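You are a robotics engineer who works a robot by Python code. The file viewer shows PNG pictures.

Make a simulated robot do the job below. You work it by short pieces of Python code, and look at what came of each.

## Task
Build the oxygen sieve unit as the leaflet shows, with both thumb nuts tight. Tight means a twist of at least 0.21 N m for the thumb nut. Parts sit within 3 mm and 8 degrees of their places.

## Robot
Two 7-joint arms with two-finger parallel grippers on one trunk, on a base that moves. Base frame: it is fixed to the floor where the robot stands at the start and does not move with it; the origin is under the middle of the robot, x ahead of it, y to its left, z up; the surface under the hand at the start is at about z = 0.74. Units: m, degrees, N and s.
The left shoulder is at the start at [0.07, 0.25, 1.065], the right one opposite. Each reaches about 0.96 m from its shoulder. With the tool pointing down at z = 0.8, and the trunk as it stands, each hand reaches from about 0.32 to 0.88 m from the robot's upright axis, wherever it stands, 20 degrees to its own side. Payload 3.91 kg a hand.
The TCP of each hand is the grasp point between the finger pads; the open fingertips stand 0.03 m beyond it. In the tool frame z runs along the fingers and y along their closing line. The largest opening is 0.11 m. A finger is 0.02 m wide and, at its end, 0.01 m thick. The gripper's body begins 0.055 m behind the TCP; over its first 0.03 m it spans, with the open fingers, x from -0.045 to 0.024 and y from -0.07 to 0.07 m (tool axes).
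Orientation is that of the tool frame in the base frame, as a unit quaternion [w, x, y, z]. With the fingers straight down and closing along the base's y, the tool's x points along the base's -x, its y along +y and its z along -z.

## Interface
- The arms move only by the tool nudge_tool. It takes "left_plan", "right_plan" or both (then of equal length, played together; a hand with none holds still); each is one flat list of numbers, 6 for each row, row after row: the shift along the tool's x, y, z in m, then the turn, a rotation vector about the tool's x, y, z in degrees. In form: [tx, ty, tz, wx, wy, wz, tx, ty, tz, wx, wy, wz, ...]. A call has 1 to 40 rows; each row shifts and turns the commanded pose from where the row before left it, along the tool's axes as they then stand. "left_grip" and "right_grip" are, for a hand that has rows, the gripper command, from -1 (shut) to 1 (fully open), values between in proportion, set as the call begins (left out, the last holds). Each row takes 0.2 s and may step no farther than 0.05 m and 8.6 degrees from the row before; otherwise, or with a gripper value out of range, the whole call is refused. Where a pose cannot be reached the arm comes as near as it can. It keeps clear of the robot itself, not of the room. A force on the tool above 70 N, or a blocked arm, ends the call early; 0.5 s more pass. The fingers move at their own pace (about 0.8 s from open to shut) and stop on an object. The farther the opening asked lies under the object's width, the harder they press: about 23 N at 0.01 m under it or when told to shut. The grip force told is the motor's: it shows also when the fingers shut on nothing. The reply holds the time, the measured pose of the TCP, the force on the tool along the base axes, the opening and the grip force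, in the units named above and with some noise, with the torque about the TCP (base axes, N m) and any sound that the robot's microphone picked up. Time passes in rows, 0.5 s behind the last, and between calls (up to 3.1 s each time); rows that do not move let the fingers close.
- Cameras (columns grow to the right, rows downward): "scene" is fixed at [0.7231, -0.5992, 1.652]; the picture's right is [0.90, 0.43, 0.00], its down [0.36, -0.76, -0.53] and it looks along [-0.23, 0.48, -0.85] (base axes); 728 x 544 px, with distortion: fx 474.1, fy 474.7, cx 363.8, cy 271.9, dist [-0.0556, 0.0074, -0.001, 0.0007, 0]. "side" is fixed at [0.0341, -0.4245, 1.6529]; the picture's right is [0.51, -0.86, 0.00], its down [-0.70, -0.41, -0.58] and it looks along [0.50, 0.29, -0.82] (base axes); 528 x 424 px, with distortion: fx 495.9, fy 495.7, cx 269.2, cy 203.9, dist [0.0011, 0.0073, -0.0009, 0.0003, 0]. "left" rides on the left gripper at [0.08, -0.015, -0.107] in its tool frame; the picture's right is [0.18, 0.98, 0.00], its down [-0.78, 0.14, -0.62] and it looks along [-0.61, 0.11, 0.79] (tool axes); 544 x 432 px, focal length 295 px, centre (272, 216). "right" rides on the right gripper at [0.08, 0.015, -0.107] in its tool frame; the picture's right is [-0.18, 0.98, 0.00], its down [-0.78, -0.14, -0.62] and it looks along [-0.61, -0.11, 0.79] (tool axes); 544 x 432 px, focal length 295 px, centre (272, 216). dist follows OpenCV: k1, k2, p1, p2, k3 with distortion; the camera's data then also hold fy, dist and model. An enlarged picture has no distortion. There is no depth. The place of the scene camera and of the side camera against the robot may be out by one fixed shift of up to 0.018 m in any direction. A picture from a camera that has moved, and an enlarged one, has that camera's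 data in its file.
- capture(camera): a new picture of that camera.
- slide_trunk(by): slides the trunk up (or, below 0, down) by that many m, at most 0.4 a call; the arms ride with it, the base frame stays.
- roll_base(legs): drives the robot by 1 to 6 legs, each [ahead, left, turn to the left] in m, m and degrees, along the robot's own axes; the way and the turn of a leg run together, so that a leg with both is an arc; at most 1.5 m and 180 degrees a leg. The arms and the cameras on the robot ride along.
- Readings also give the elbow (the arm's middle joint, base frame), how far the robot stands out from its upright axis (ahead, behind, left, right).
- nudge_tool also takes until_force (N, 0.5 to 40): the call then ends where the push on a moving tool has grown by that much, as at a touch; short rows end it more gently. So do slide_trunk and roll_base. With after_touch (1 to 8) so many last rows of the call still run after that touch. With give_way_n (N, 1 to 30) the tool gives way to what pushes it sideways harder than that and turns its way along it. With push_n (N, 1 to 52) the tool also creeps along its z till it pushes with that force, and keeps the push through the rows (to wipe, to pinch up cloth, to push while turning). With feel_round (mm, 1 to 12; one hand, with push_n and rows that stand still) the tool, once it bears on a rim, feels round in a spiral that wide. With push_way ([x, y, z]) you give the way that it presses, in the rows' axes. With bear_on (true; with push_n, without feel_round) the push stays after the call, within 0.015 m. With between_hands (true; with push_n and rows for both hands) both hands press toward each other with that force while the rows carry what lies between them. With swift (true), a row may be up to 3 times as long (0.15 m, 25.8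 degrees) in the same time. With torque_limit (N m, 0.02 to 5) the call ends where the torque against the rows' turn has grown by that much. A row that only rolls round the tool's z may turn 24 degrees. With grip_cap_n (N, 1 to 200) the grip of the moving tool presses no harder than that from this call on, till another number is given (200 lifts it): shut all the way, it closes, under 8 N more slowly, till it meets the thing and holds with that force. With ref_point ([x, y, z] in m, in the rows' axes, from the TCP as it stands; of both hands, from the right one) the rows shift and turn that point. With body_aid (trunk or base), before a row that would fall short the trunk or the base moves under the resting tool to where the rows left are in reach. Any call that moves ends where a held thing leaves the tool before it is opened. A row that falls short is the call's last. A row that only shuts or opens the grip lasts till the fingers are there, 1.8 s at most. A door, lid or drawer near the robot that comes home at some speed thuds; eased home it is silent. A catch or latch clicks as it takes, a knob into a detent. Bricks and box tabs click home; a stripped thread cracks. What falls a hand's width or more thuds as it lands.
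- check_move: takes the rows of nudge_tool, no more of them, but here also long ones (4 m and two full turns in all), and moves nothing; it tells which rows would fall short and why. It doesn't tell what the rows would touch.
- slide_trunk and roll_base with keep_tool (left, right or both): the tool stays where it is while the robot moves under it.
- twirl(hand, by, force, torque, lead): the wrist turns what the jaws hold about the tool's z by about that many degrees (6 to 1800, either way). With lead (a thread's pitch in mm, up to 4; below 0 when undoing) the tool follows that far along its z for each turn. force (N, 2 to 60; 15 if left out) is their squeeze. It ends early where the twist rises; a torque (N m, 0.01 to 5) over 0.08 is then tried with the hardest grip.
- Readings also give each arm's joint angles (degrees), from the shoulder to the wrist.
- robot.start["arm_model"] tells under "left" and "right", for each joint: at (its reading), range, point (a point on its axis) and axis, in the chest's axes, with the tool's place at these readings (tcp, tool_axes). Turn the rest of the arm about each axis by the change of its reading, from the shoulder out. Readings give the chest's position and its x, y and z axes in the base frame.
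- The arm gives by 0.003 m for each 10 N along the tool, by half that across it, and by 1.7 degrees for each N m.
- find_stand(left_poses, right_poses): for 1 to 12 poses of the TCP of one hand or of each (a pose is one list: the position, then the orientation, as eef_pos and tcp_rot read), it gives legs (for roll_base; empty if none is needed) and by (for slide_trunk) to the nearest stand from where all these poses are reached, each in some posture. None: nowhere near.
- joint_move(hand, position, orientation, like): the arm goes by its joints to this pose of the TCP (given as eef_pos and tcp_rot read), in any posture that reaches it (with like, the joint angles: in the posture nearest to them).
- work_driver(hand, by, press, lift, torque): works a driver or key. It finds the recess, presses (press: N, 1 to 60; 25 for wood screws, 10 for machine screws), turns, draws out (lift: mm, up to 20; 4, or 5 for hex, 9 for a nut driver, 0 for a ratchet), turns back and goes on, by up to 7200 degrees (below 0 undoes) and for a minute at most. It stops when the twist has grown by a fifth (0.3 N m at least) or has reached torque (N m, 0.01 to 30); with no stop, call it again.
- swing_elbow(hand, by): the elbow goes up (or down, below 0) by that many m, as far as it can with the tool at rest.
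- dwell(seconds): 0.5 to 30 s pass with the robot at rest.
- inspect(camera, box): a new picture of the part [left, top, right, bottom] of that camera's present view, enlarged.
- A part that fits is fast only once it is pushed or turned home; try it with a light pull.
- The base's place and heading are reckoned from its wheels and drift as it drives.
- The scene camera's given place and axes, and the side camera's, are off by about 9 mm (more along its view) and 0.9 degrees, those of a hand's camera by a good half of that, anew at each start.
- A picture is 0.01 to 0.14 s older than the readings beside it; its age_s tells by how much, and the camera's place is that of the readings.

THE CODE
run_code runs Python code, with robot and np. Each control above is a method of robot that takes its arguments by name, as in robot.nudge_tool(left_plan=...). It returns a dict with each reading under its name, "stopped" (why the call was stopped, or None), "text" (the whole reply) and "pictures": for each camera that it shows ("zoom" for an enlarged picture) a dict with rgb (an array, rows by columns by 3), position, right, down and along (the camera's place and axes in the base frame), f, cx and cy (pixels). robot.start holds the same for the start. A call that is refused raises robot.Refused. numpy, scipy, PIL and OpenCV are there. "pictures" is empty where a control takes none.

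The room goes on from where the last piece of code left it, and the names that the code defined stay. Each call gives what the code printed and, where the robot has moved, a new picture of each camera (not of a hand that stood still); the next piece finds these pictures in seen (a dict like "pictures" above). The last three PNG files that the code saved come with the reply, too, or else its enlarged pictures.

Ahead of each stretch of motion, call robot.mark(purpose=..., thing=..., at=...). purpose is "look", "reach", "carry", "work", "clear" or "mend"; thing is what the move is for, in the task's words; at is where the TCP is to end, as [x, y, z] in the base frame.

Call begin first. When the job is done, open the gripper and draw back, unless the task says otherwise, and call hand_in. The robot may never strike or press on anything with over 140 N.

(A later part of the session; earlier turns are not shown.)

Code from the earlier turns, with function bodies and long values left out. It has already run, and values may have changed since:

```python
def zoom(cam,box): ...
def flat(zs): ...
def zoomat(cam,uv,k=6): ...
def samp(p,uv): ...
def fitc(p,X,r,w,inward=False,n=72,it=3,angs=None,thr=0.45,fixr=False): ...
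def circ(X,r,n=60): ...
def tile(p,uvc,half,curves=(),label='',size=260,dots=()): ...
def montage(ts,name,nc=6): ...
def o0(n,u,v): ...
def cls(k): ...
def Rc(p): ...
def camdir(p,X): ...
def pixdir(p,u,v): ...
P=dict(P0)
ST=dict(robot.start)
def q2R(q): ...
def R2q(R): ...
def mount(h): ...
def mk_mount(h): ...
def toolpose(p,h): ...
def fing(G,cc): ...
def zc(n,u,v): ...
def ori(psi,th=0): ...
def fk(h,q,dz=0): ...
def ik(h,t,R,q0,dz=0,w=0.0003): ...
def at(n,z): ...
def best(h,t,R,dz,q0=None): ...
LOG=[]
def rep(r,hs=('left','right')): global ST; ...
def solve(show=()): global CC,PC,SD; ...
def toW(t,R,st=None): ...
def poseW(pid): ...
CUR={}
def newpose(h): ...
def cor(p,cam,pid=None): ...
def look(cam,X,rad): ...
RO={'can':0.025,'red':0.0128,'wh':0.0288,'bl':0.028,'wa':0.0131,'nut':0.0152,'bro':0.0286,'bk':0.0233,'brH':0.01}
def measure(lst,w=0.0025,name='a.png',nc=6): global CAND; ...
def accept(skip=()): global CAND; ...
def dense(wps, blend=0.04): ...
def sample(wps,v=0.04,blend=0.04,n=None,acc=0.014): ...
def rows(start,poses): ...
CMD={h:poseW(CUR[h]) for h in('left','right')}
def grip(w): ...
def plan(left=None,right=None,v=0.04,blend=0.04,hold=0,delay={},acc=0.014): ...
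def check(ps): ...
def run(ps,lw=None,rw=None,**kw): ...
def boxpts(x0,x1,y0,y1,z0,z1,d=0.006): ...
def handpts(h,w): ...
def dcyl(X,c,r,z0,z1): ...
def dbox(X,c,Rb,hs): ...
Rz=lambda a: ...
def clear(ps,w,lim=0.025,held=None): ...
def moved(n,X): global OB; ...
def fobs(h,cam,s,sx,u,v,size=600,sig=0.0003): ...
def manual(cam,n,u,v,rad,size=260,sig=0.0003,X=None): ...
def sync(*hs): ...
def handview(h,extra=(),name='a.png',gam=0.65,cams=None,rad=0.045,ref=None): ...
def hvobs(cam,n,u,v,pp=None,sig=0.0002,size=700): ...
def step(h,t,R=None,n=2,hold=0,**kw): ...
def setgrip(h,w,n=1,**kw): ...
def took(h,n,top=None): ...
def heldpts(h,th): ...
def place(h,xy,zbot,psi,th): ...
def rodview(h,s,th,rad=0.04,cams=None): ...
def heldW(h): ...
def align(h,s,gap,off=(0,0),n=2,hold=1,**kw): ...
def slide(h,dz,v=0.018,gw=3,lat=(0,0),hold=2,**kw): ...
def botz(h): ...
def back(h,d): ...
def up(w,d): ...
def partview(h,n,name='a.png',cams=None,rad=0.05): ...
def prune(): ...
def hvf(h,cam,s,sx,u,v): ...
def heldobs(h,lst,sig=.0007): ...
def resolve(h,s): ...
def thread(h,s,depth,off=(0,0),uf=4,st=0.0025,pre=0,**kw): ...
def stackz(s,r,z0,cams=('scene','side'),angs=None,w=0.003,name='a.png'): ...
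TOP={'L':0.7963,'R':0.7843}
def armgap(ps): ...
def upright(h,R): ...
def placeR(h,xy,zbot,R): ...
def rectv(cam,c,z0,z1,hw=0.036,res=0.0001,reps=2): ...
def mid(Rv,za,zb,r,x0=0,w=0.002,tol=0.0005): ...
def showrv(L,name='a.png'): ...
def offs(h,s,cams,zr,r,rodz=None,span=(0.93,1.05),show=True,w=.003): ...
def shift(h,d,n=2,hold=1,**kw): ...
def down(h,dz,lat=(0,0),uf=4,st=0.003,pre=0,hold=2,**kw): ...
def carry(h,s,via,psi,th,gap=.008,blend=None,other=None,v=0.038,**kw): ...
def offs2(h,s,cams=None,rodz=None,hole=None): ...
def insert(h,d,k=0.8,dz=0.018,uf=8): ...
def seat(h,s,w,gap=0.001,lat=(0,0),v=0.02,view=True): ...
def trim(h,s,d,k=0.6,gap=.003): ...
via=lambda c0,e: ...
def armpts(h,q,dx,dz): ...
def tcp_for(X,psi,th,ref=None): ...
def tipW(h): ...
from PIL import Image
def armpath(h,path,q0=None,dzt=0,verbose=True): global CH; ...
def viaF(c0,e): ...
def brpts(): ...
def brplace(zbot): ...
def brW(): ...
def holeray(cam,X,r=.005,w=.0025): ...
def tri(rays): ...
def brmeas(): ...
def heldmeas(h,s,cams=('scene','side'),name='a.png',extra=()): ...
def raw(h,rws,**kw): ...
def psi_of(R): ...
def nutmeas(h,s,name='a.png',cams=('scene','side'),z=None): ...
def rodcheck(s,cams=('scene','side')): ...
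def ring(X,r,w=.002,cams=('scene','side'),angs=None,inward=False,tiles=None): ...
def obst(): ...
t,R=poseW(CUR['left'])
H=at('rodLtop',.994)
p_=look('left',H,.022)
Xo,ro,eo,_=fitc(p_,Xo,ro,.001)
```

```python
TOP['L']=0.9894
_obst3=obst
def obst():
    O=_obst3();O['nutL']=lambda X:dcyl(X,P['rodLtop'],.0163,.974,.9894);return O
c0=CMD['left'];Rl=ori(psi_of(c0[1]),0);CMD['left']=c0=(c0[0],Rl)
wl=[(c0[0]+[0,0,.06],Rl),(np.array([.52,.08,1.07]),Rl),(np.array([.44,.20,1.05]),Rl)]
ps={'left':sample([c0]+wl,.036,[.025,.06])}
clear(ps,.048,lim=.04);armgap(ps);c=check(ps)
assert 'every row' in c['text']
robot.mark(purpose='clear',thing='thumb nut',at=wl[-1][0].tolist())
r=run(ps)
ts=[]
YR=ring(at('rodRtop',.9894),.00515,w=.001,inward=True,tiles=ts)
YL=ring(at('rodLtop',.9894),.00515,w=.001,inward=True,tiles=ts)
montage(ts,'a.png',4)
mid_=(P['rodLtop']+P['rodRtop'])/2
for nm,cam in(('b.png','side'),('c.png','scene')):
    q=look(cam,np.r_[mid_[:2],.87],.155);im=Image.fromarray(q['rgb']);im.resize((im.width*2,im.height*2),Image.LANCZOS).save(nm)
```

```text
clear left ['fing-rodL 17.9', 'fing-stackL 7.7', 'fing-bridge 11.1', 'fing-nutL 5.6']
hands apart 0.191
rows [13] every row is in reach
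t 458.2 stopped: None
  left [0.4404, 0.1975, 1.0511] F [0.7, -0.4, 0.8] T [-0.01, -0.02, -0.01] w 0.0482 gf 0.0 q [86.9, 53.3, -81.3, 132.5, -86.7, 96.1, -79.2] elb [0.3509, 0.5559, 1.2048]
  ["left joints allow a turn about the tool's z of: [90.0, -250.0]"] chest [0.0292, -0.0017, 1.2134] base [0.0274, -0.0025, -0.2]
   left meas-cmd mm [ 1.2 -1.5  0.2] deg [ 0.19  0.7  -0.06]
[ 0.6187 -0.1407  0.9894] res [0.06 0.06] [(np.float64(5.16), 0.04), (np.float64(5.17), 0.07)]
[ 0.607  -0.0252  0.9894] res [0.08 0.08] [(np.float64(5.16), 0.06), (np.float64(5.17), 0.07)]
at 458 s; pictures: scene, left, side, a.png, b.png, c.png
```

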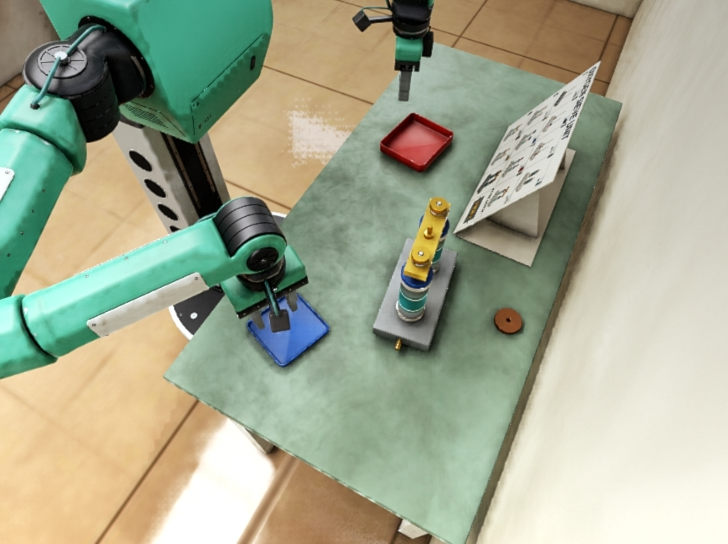

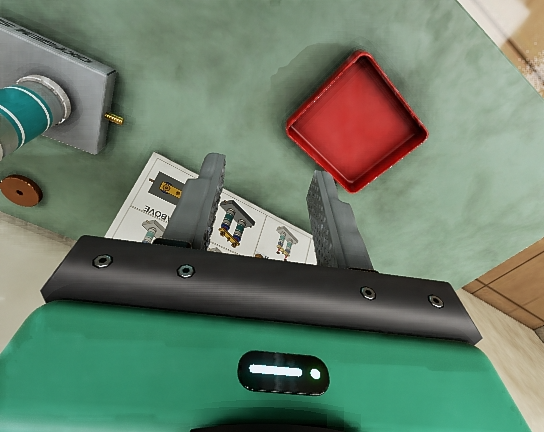

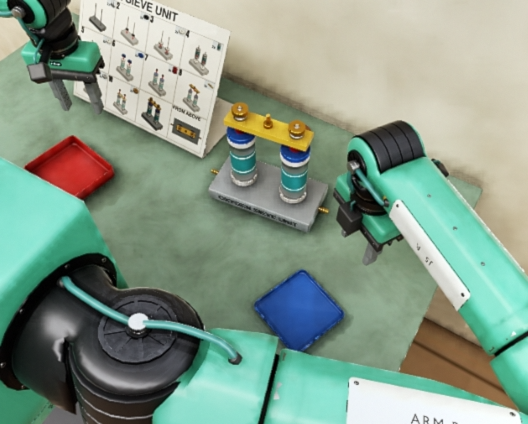

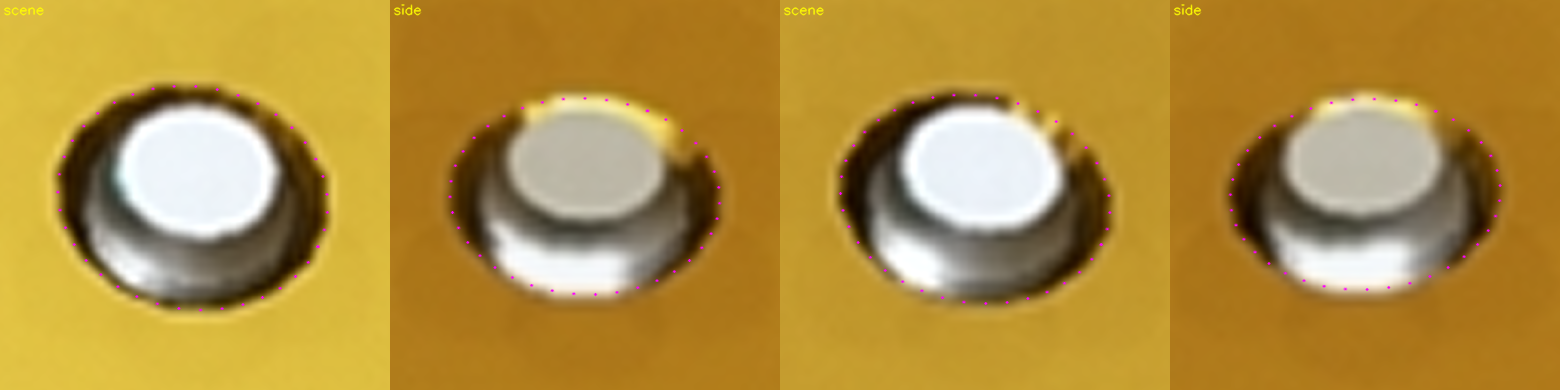

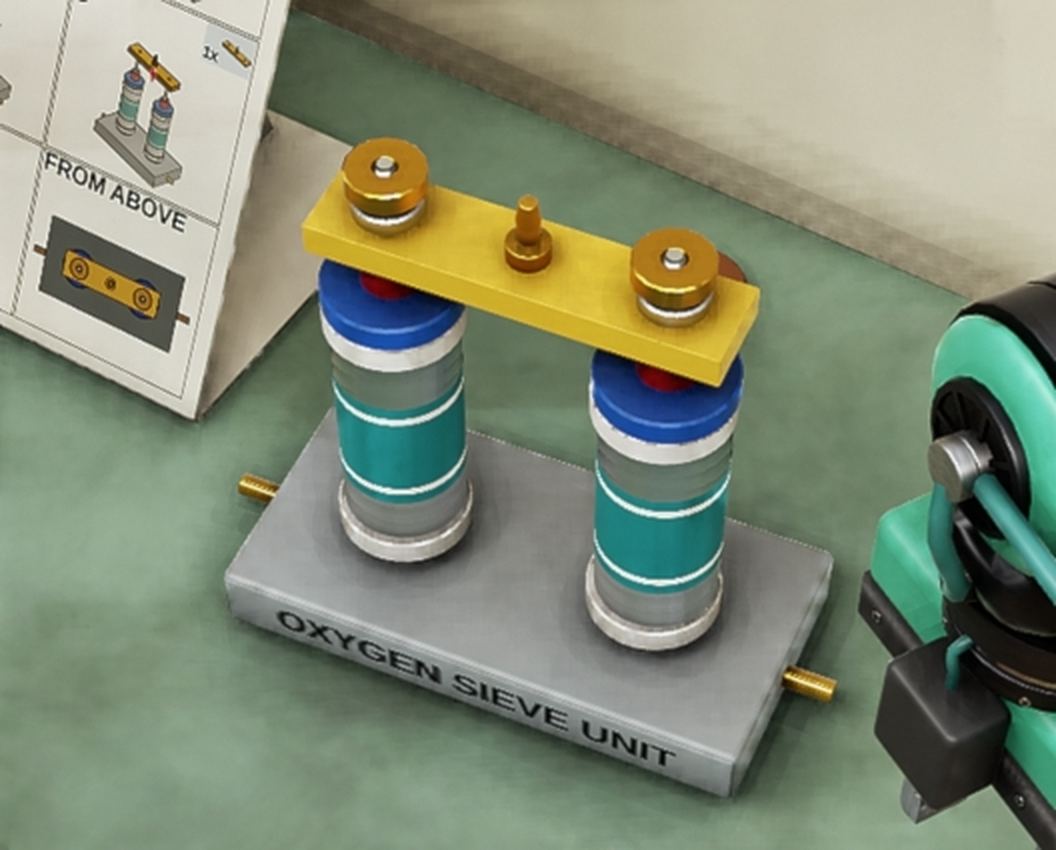

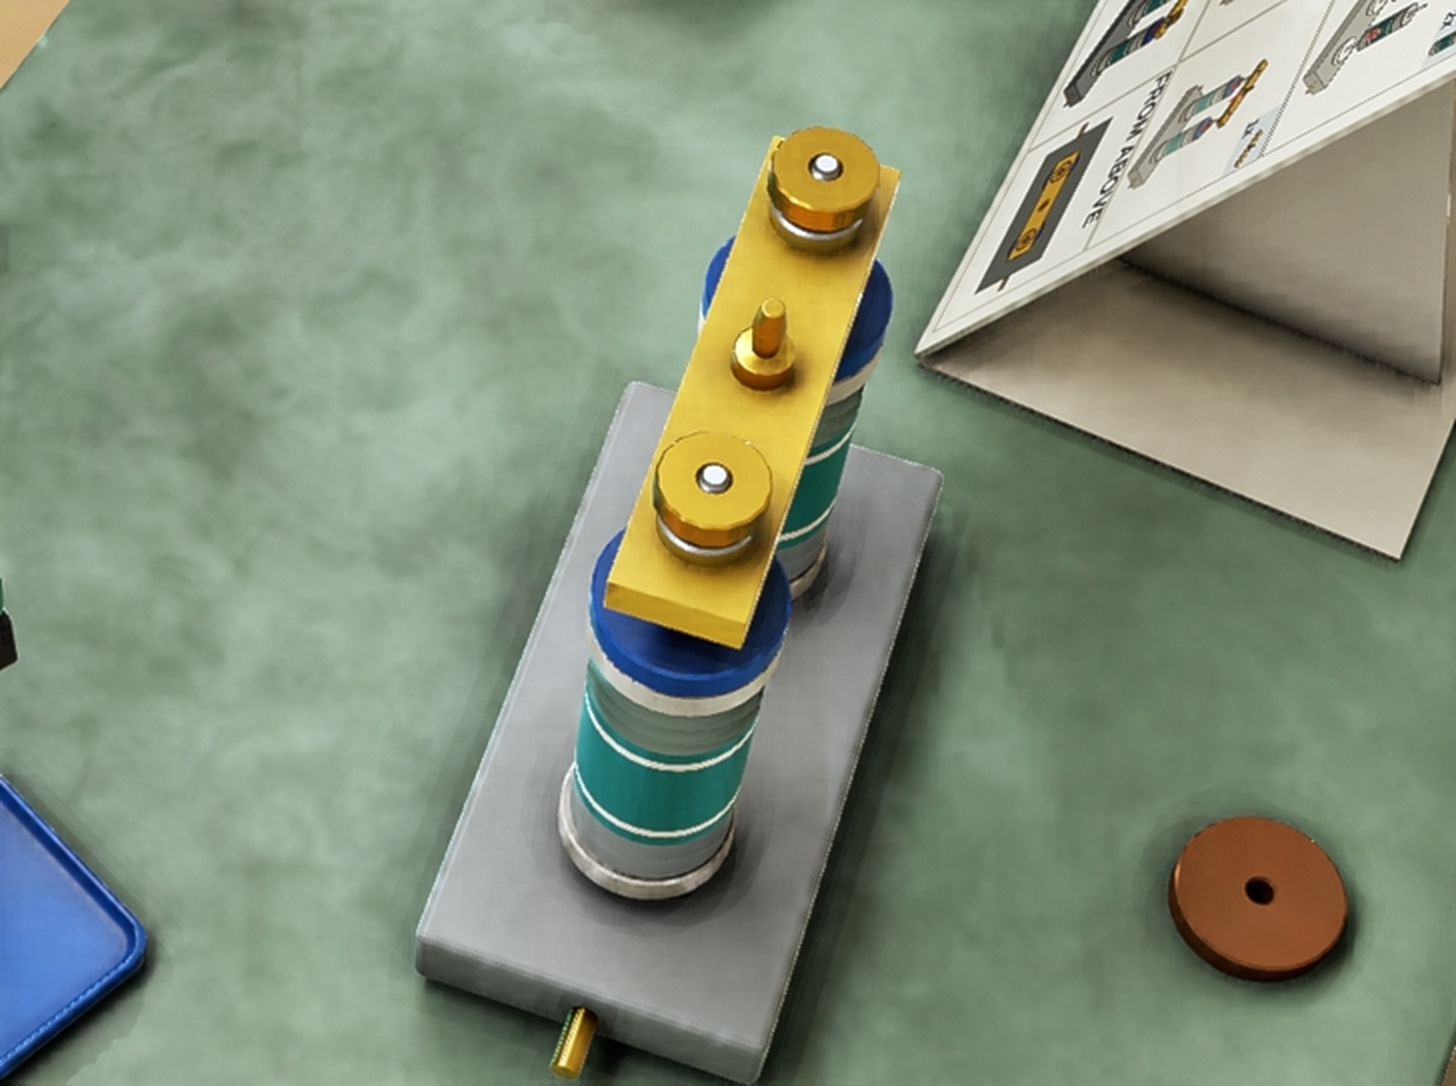

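```python
a=robot.start['pictures']['scene']['rgb'];b=robot.capture(camera='scene')['pictures']['scene']['rgb']
Image.fromarray(np.hstack([a,b])).save('a.png')
measure([('scene','brown')],name='b.png')
ts=[]
for s in 'LR':
    Yw=ring(at('rod%stop'%s,.9735),.0141,w=.0008,cams=('scene','side'),angs={'scene':np.arange(235,330,3),'side':np.arange(165,255,3)},tiles=ts)
print(ST['left_width'],ST['right_width'],ST['left_eef_pos'],ST['right_eef_pos'])
print([l['text'][-200:] for l in LOG if any(k in l['text'] for k in('crack','thud','sound','click'))])
L=[rectv('side',P['rod%stop'%s],0.75,1.02,hw=.045) for s in 'LR'];showrv(L,'c.png')
```

```text
0 scene brown d [-0.19  0.07] rh 4.87 0.11 ro 28.64 0.12 o-h [ 0.1  -0.24]
[ 0.607  -0.0251  0.9733] res [0. 0.] [(np.float64(14.08), 0.03), (np.float64(13.85), 0.05)]
[ 0.6191 -0.1418  0.9726] res [0.97 0.97] [(np.float64(10.19), 0.12), (np.float64(14.12), 0.05)]
0.0482 0.0474 [0.4404, 0.1975, 1.0511] [0.4533, -0.3388, 0.999]
[]
at 458 s; pictures: a.png, b.png, c.png
```

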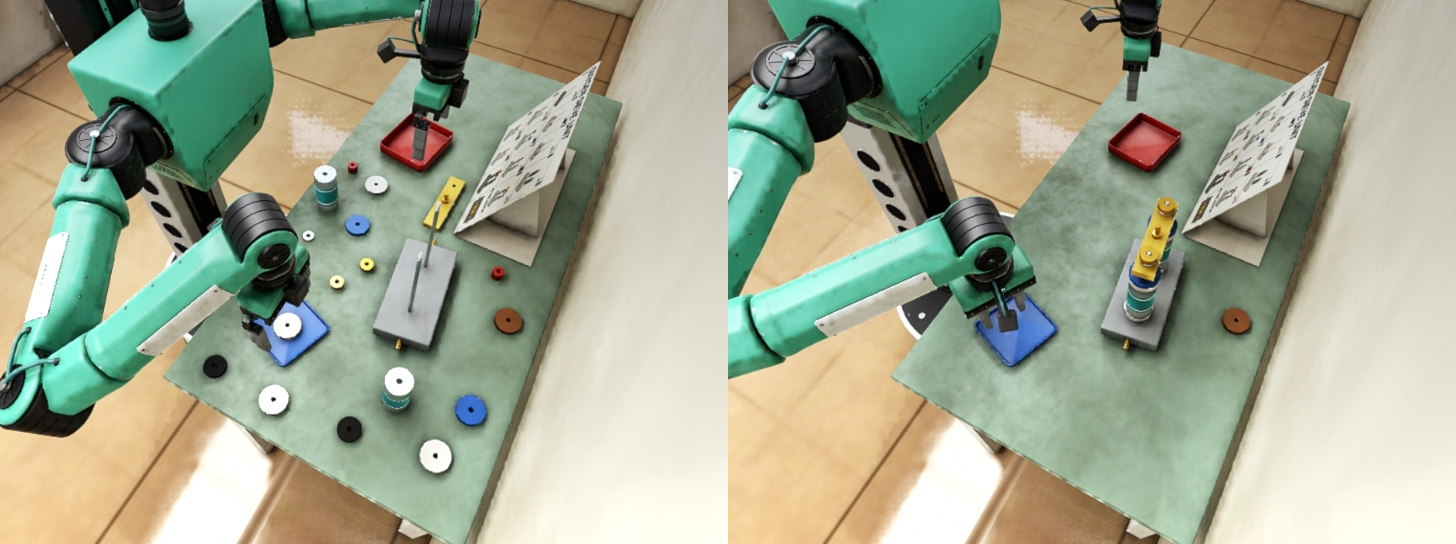

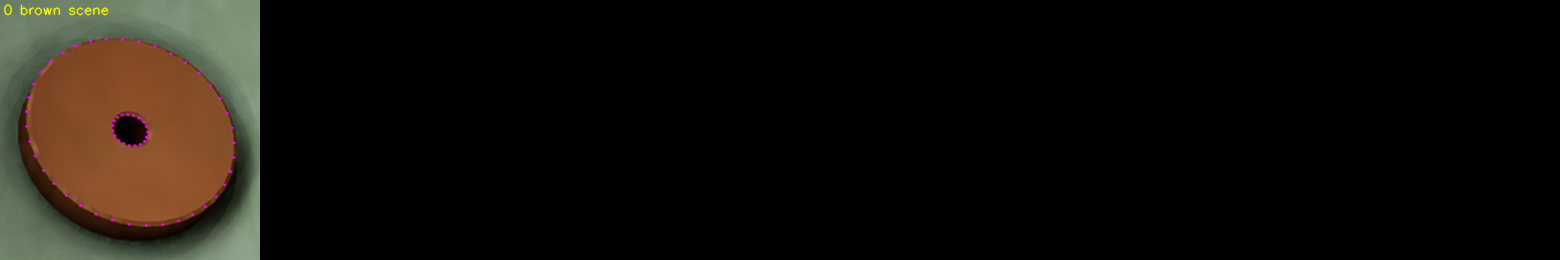

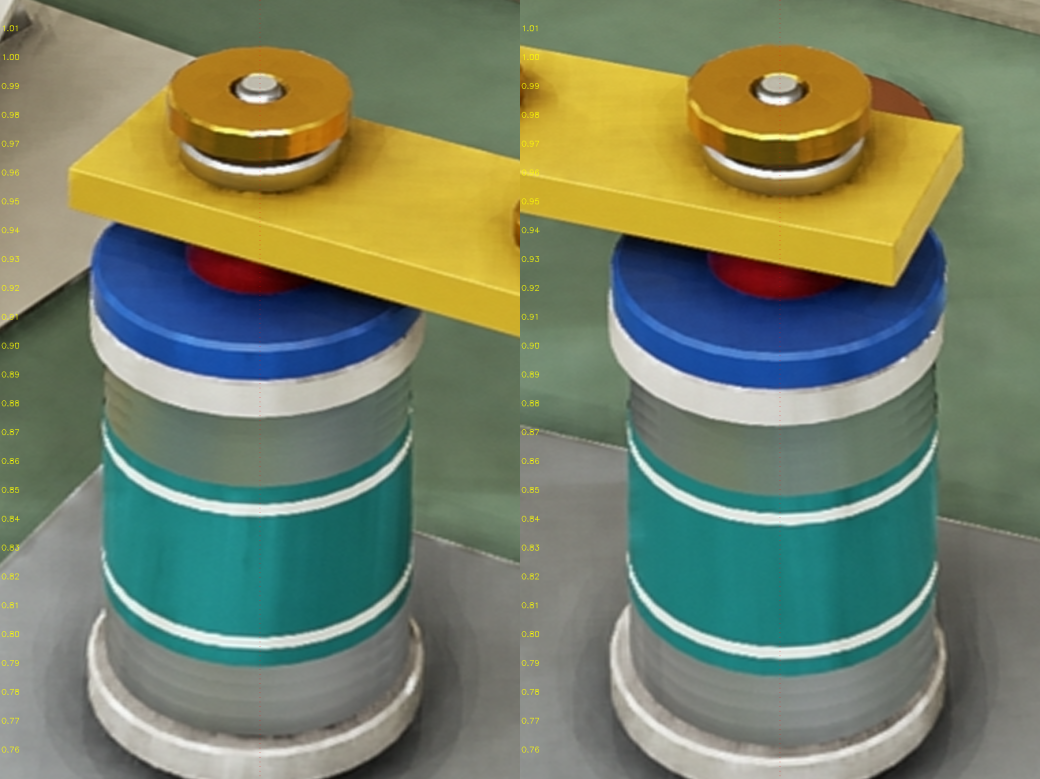

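Request:
hand_in()

```text
Handed in.
```

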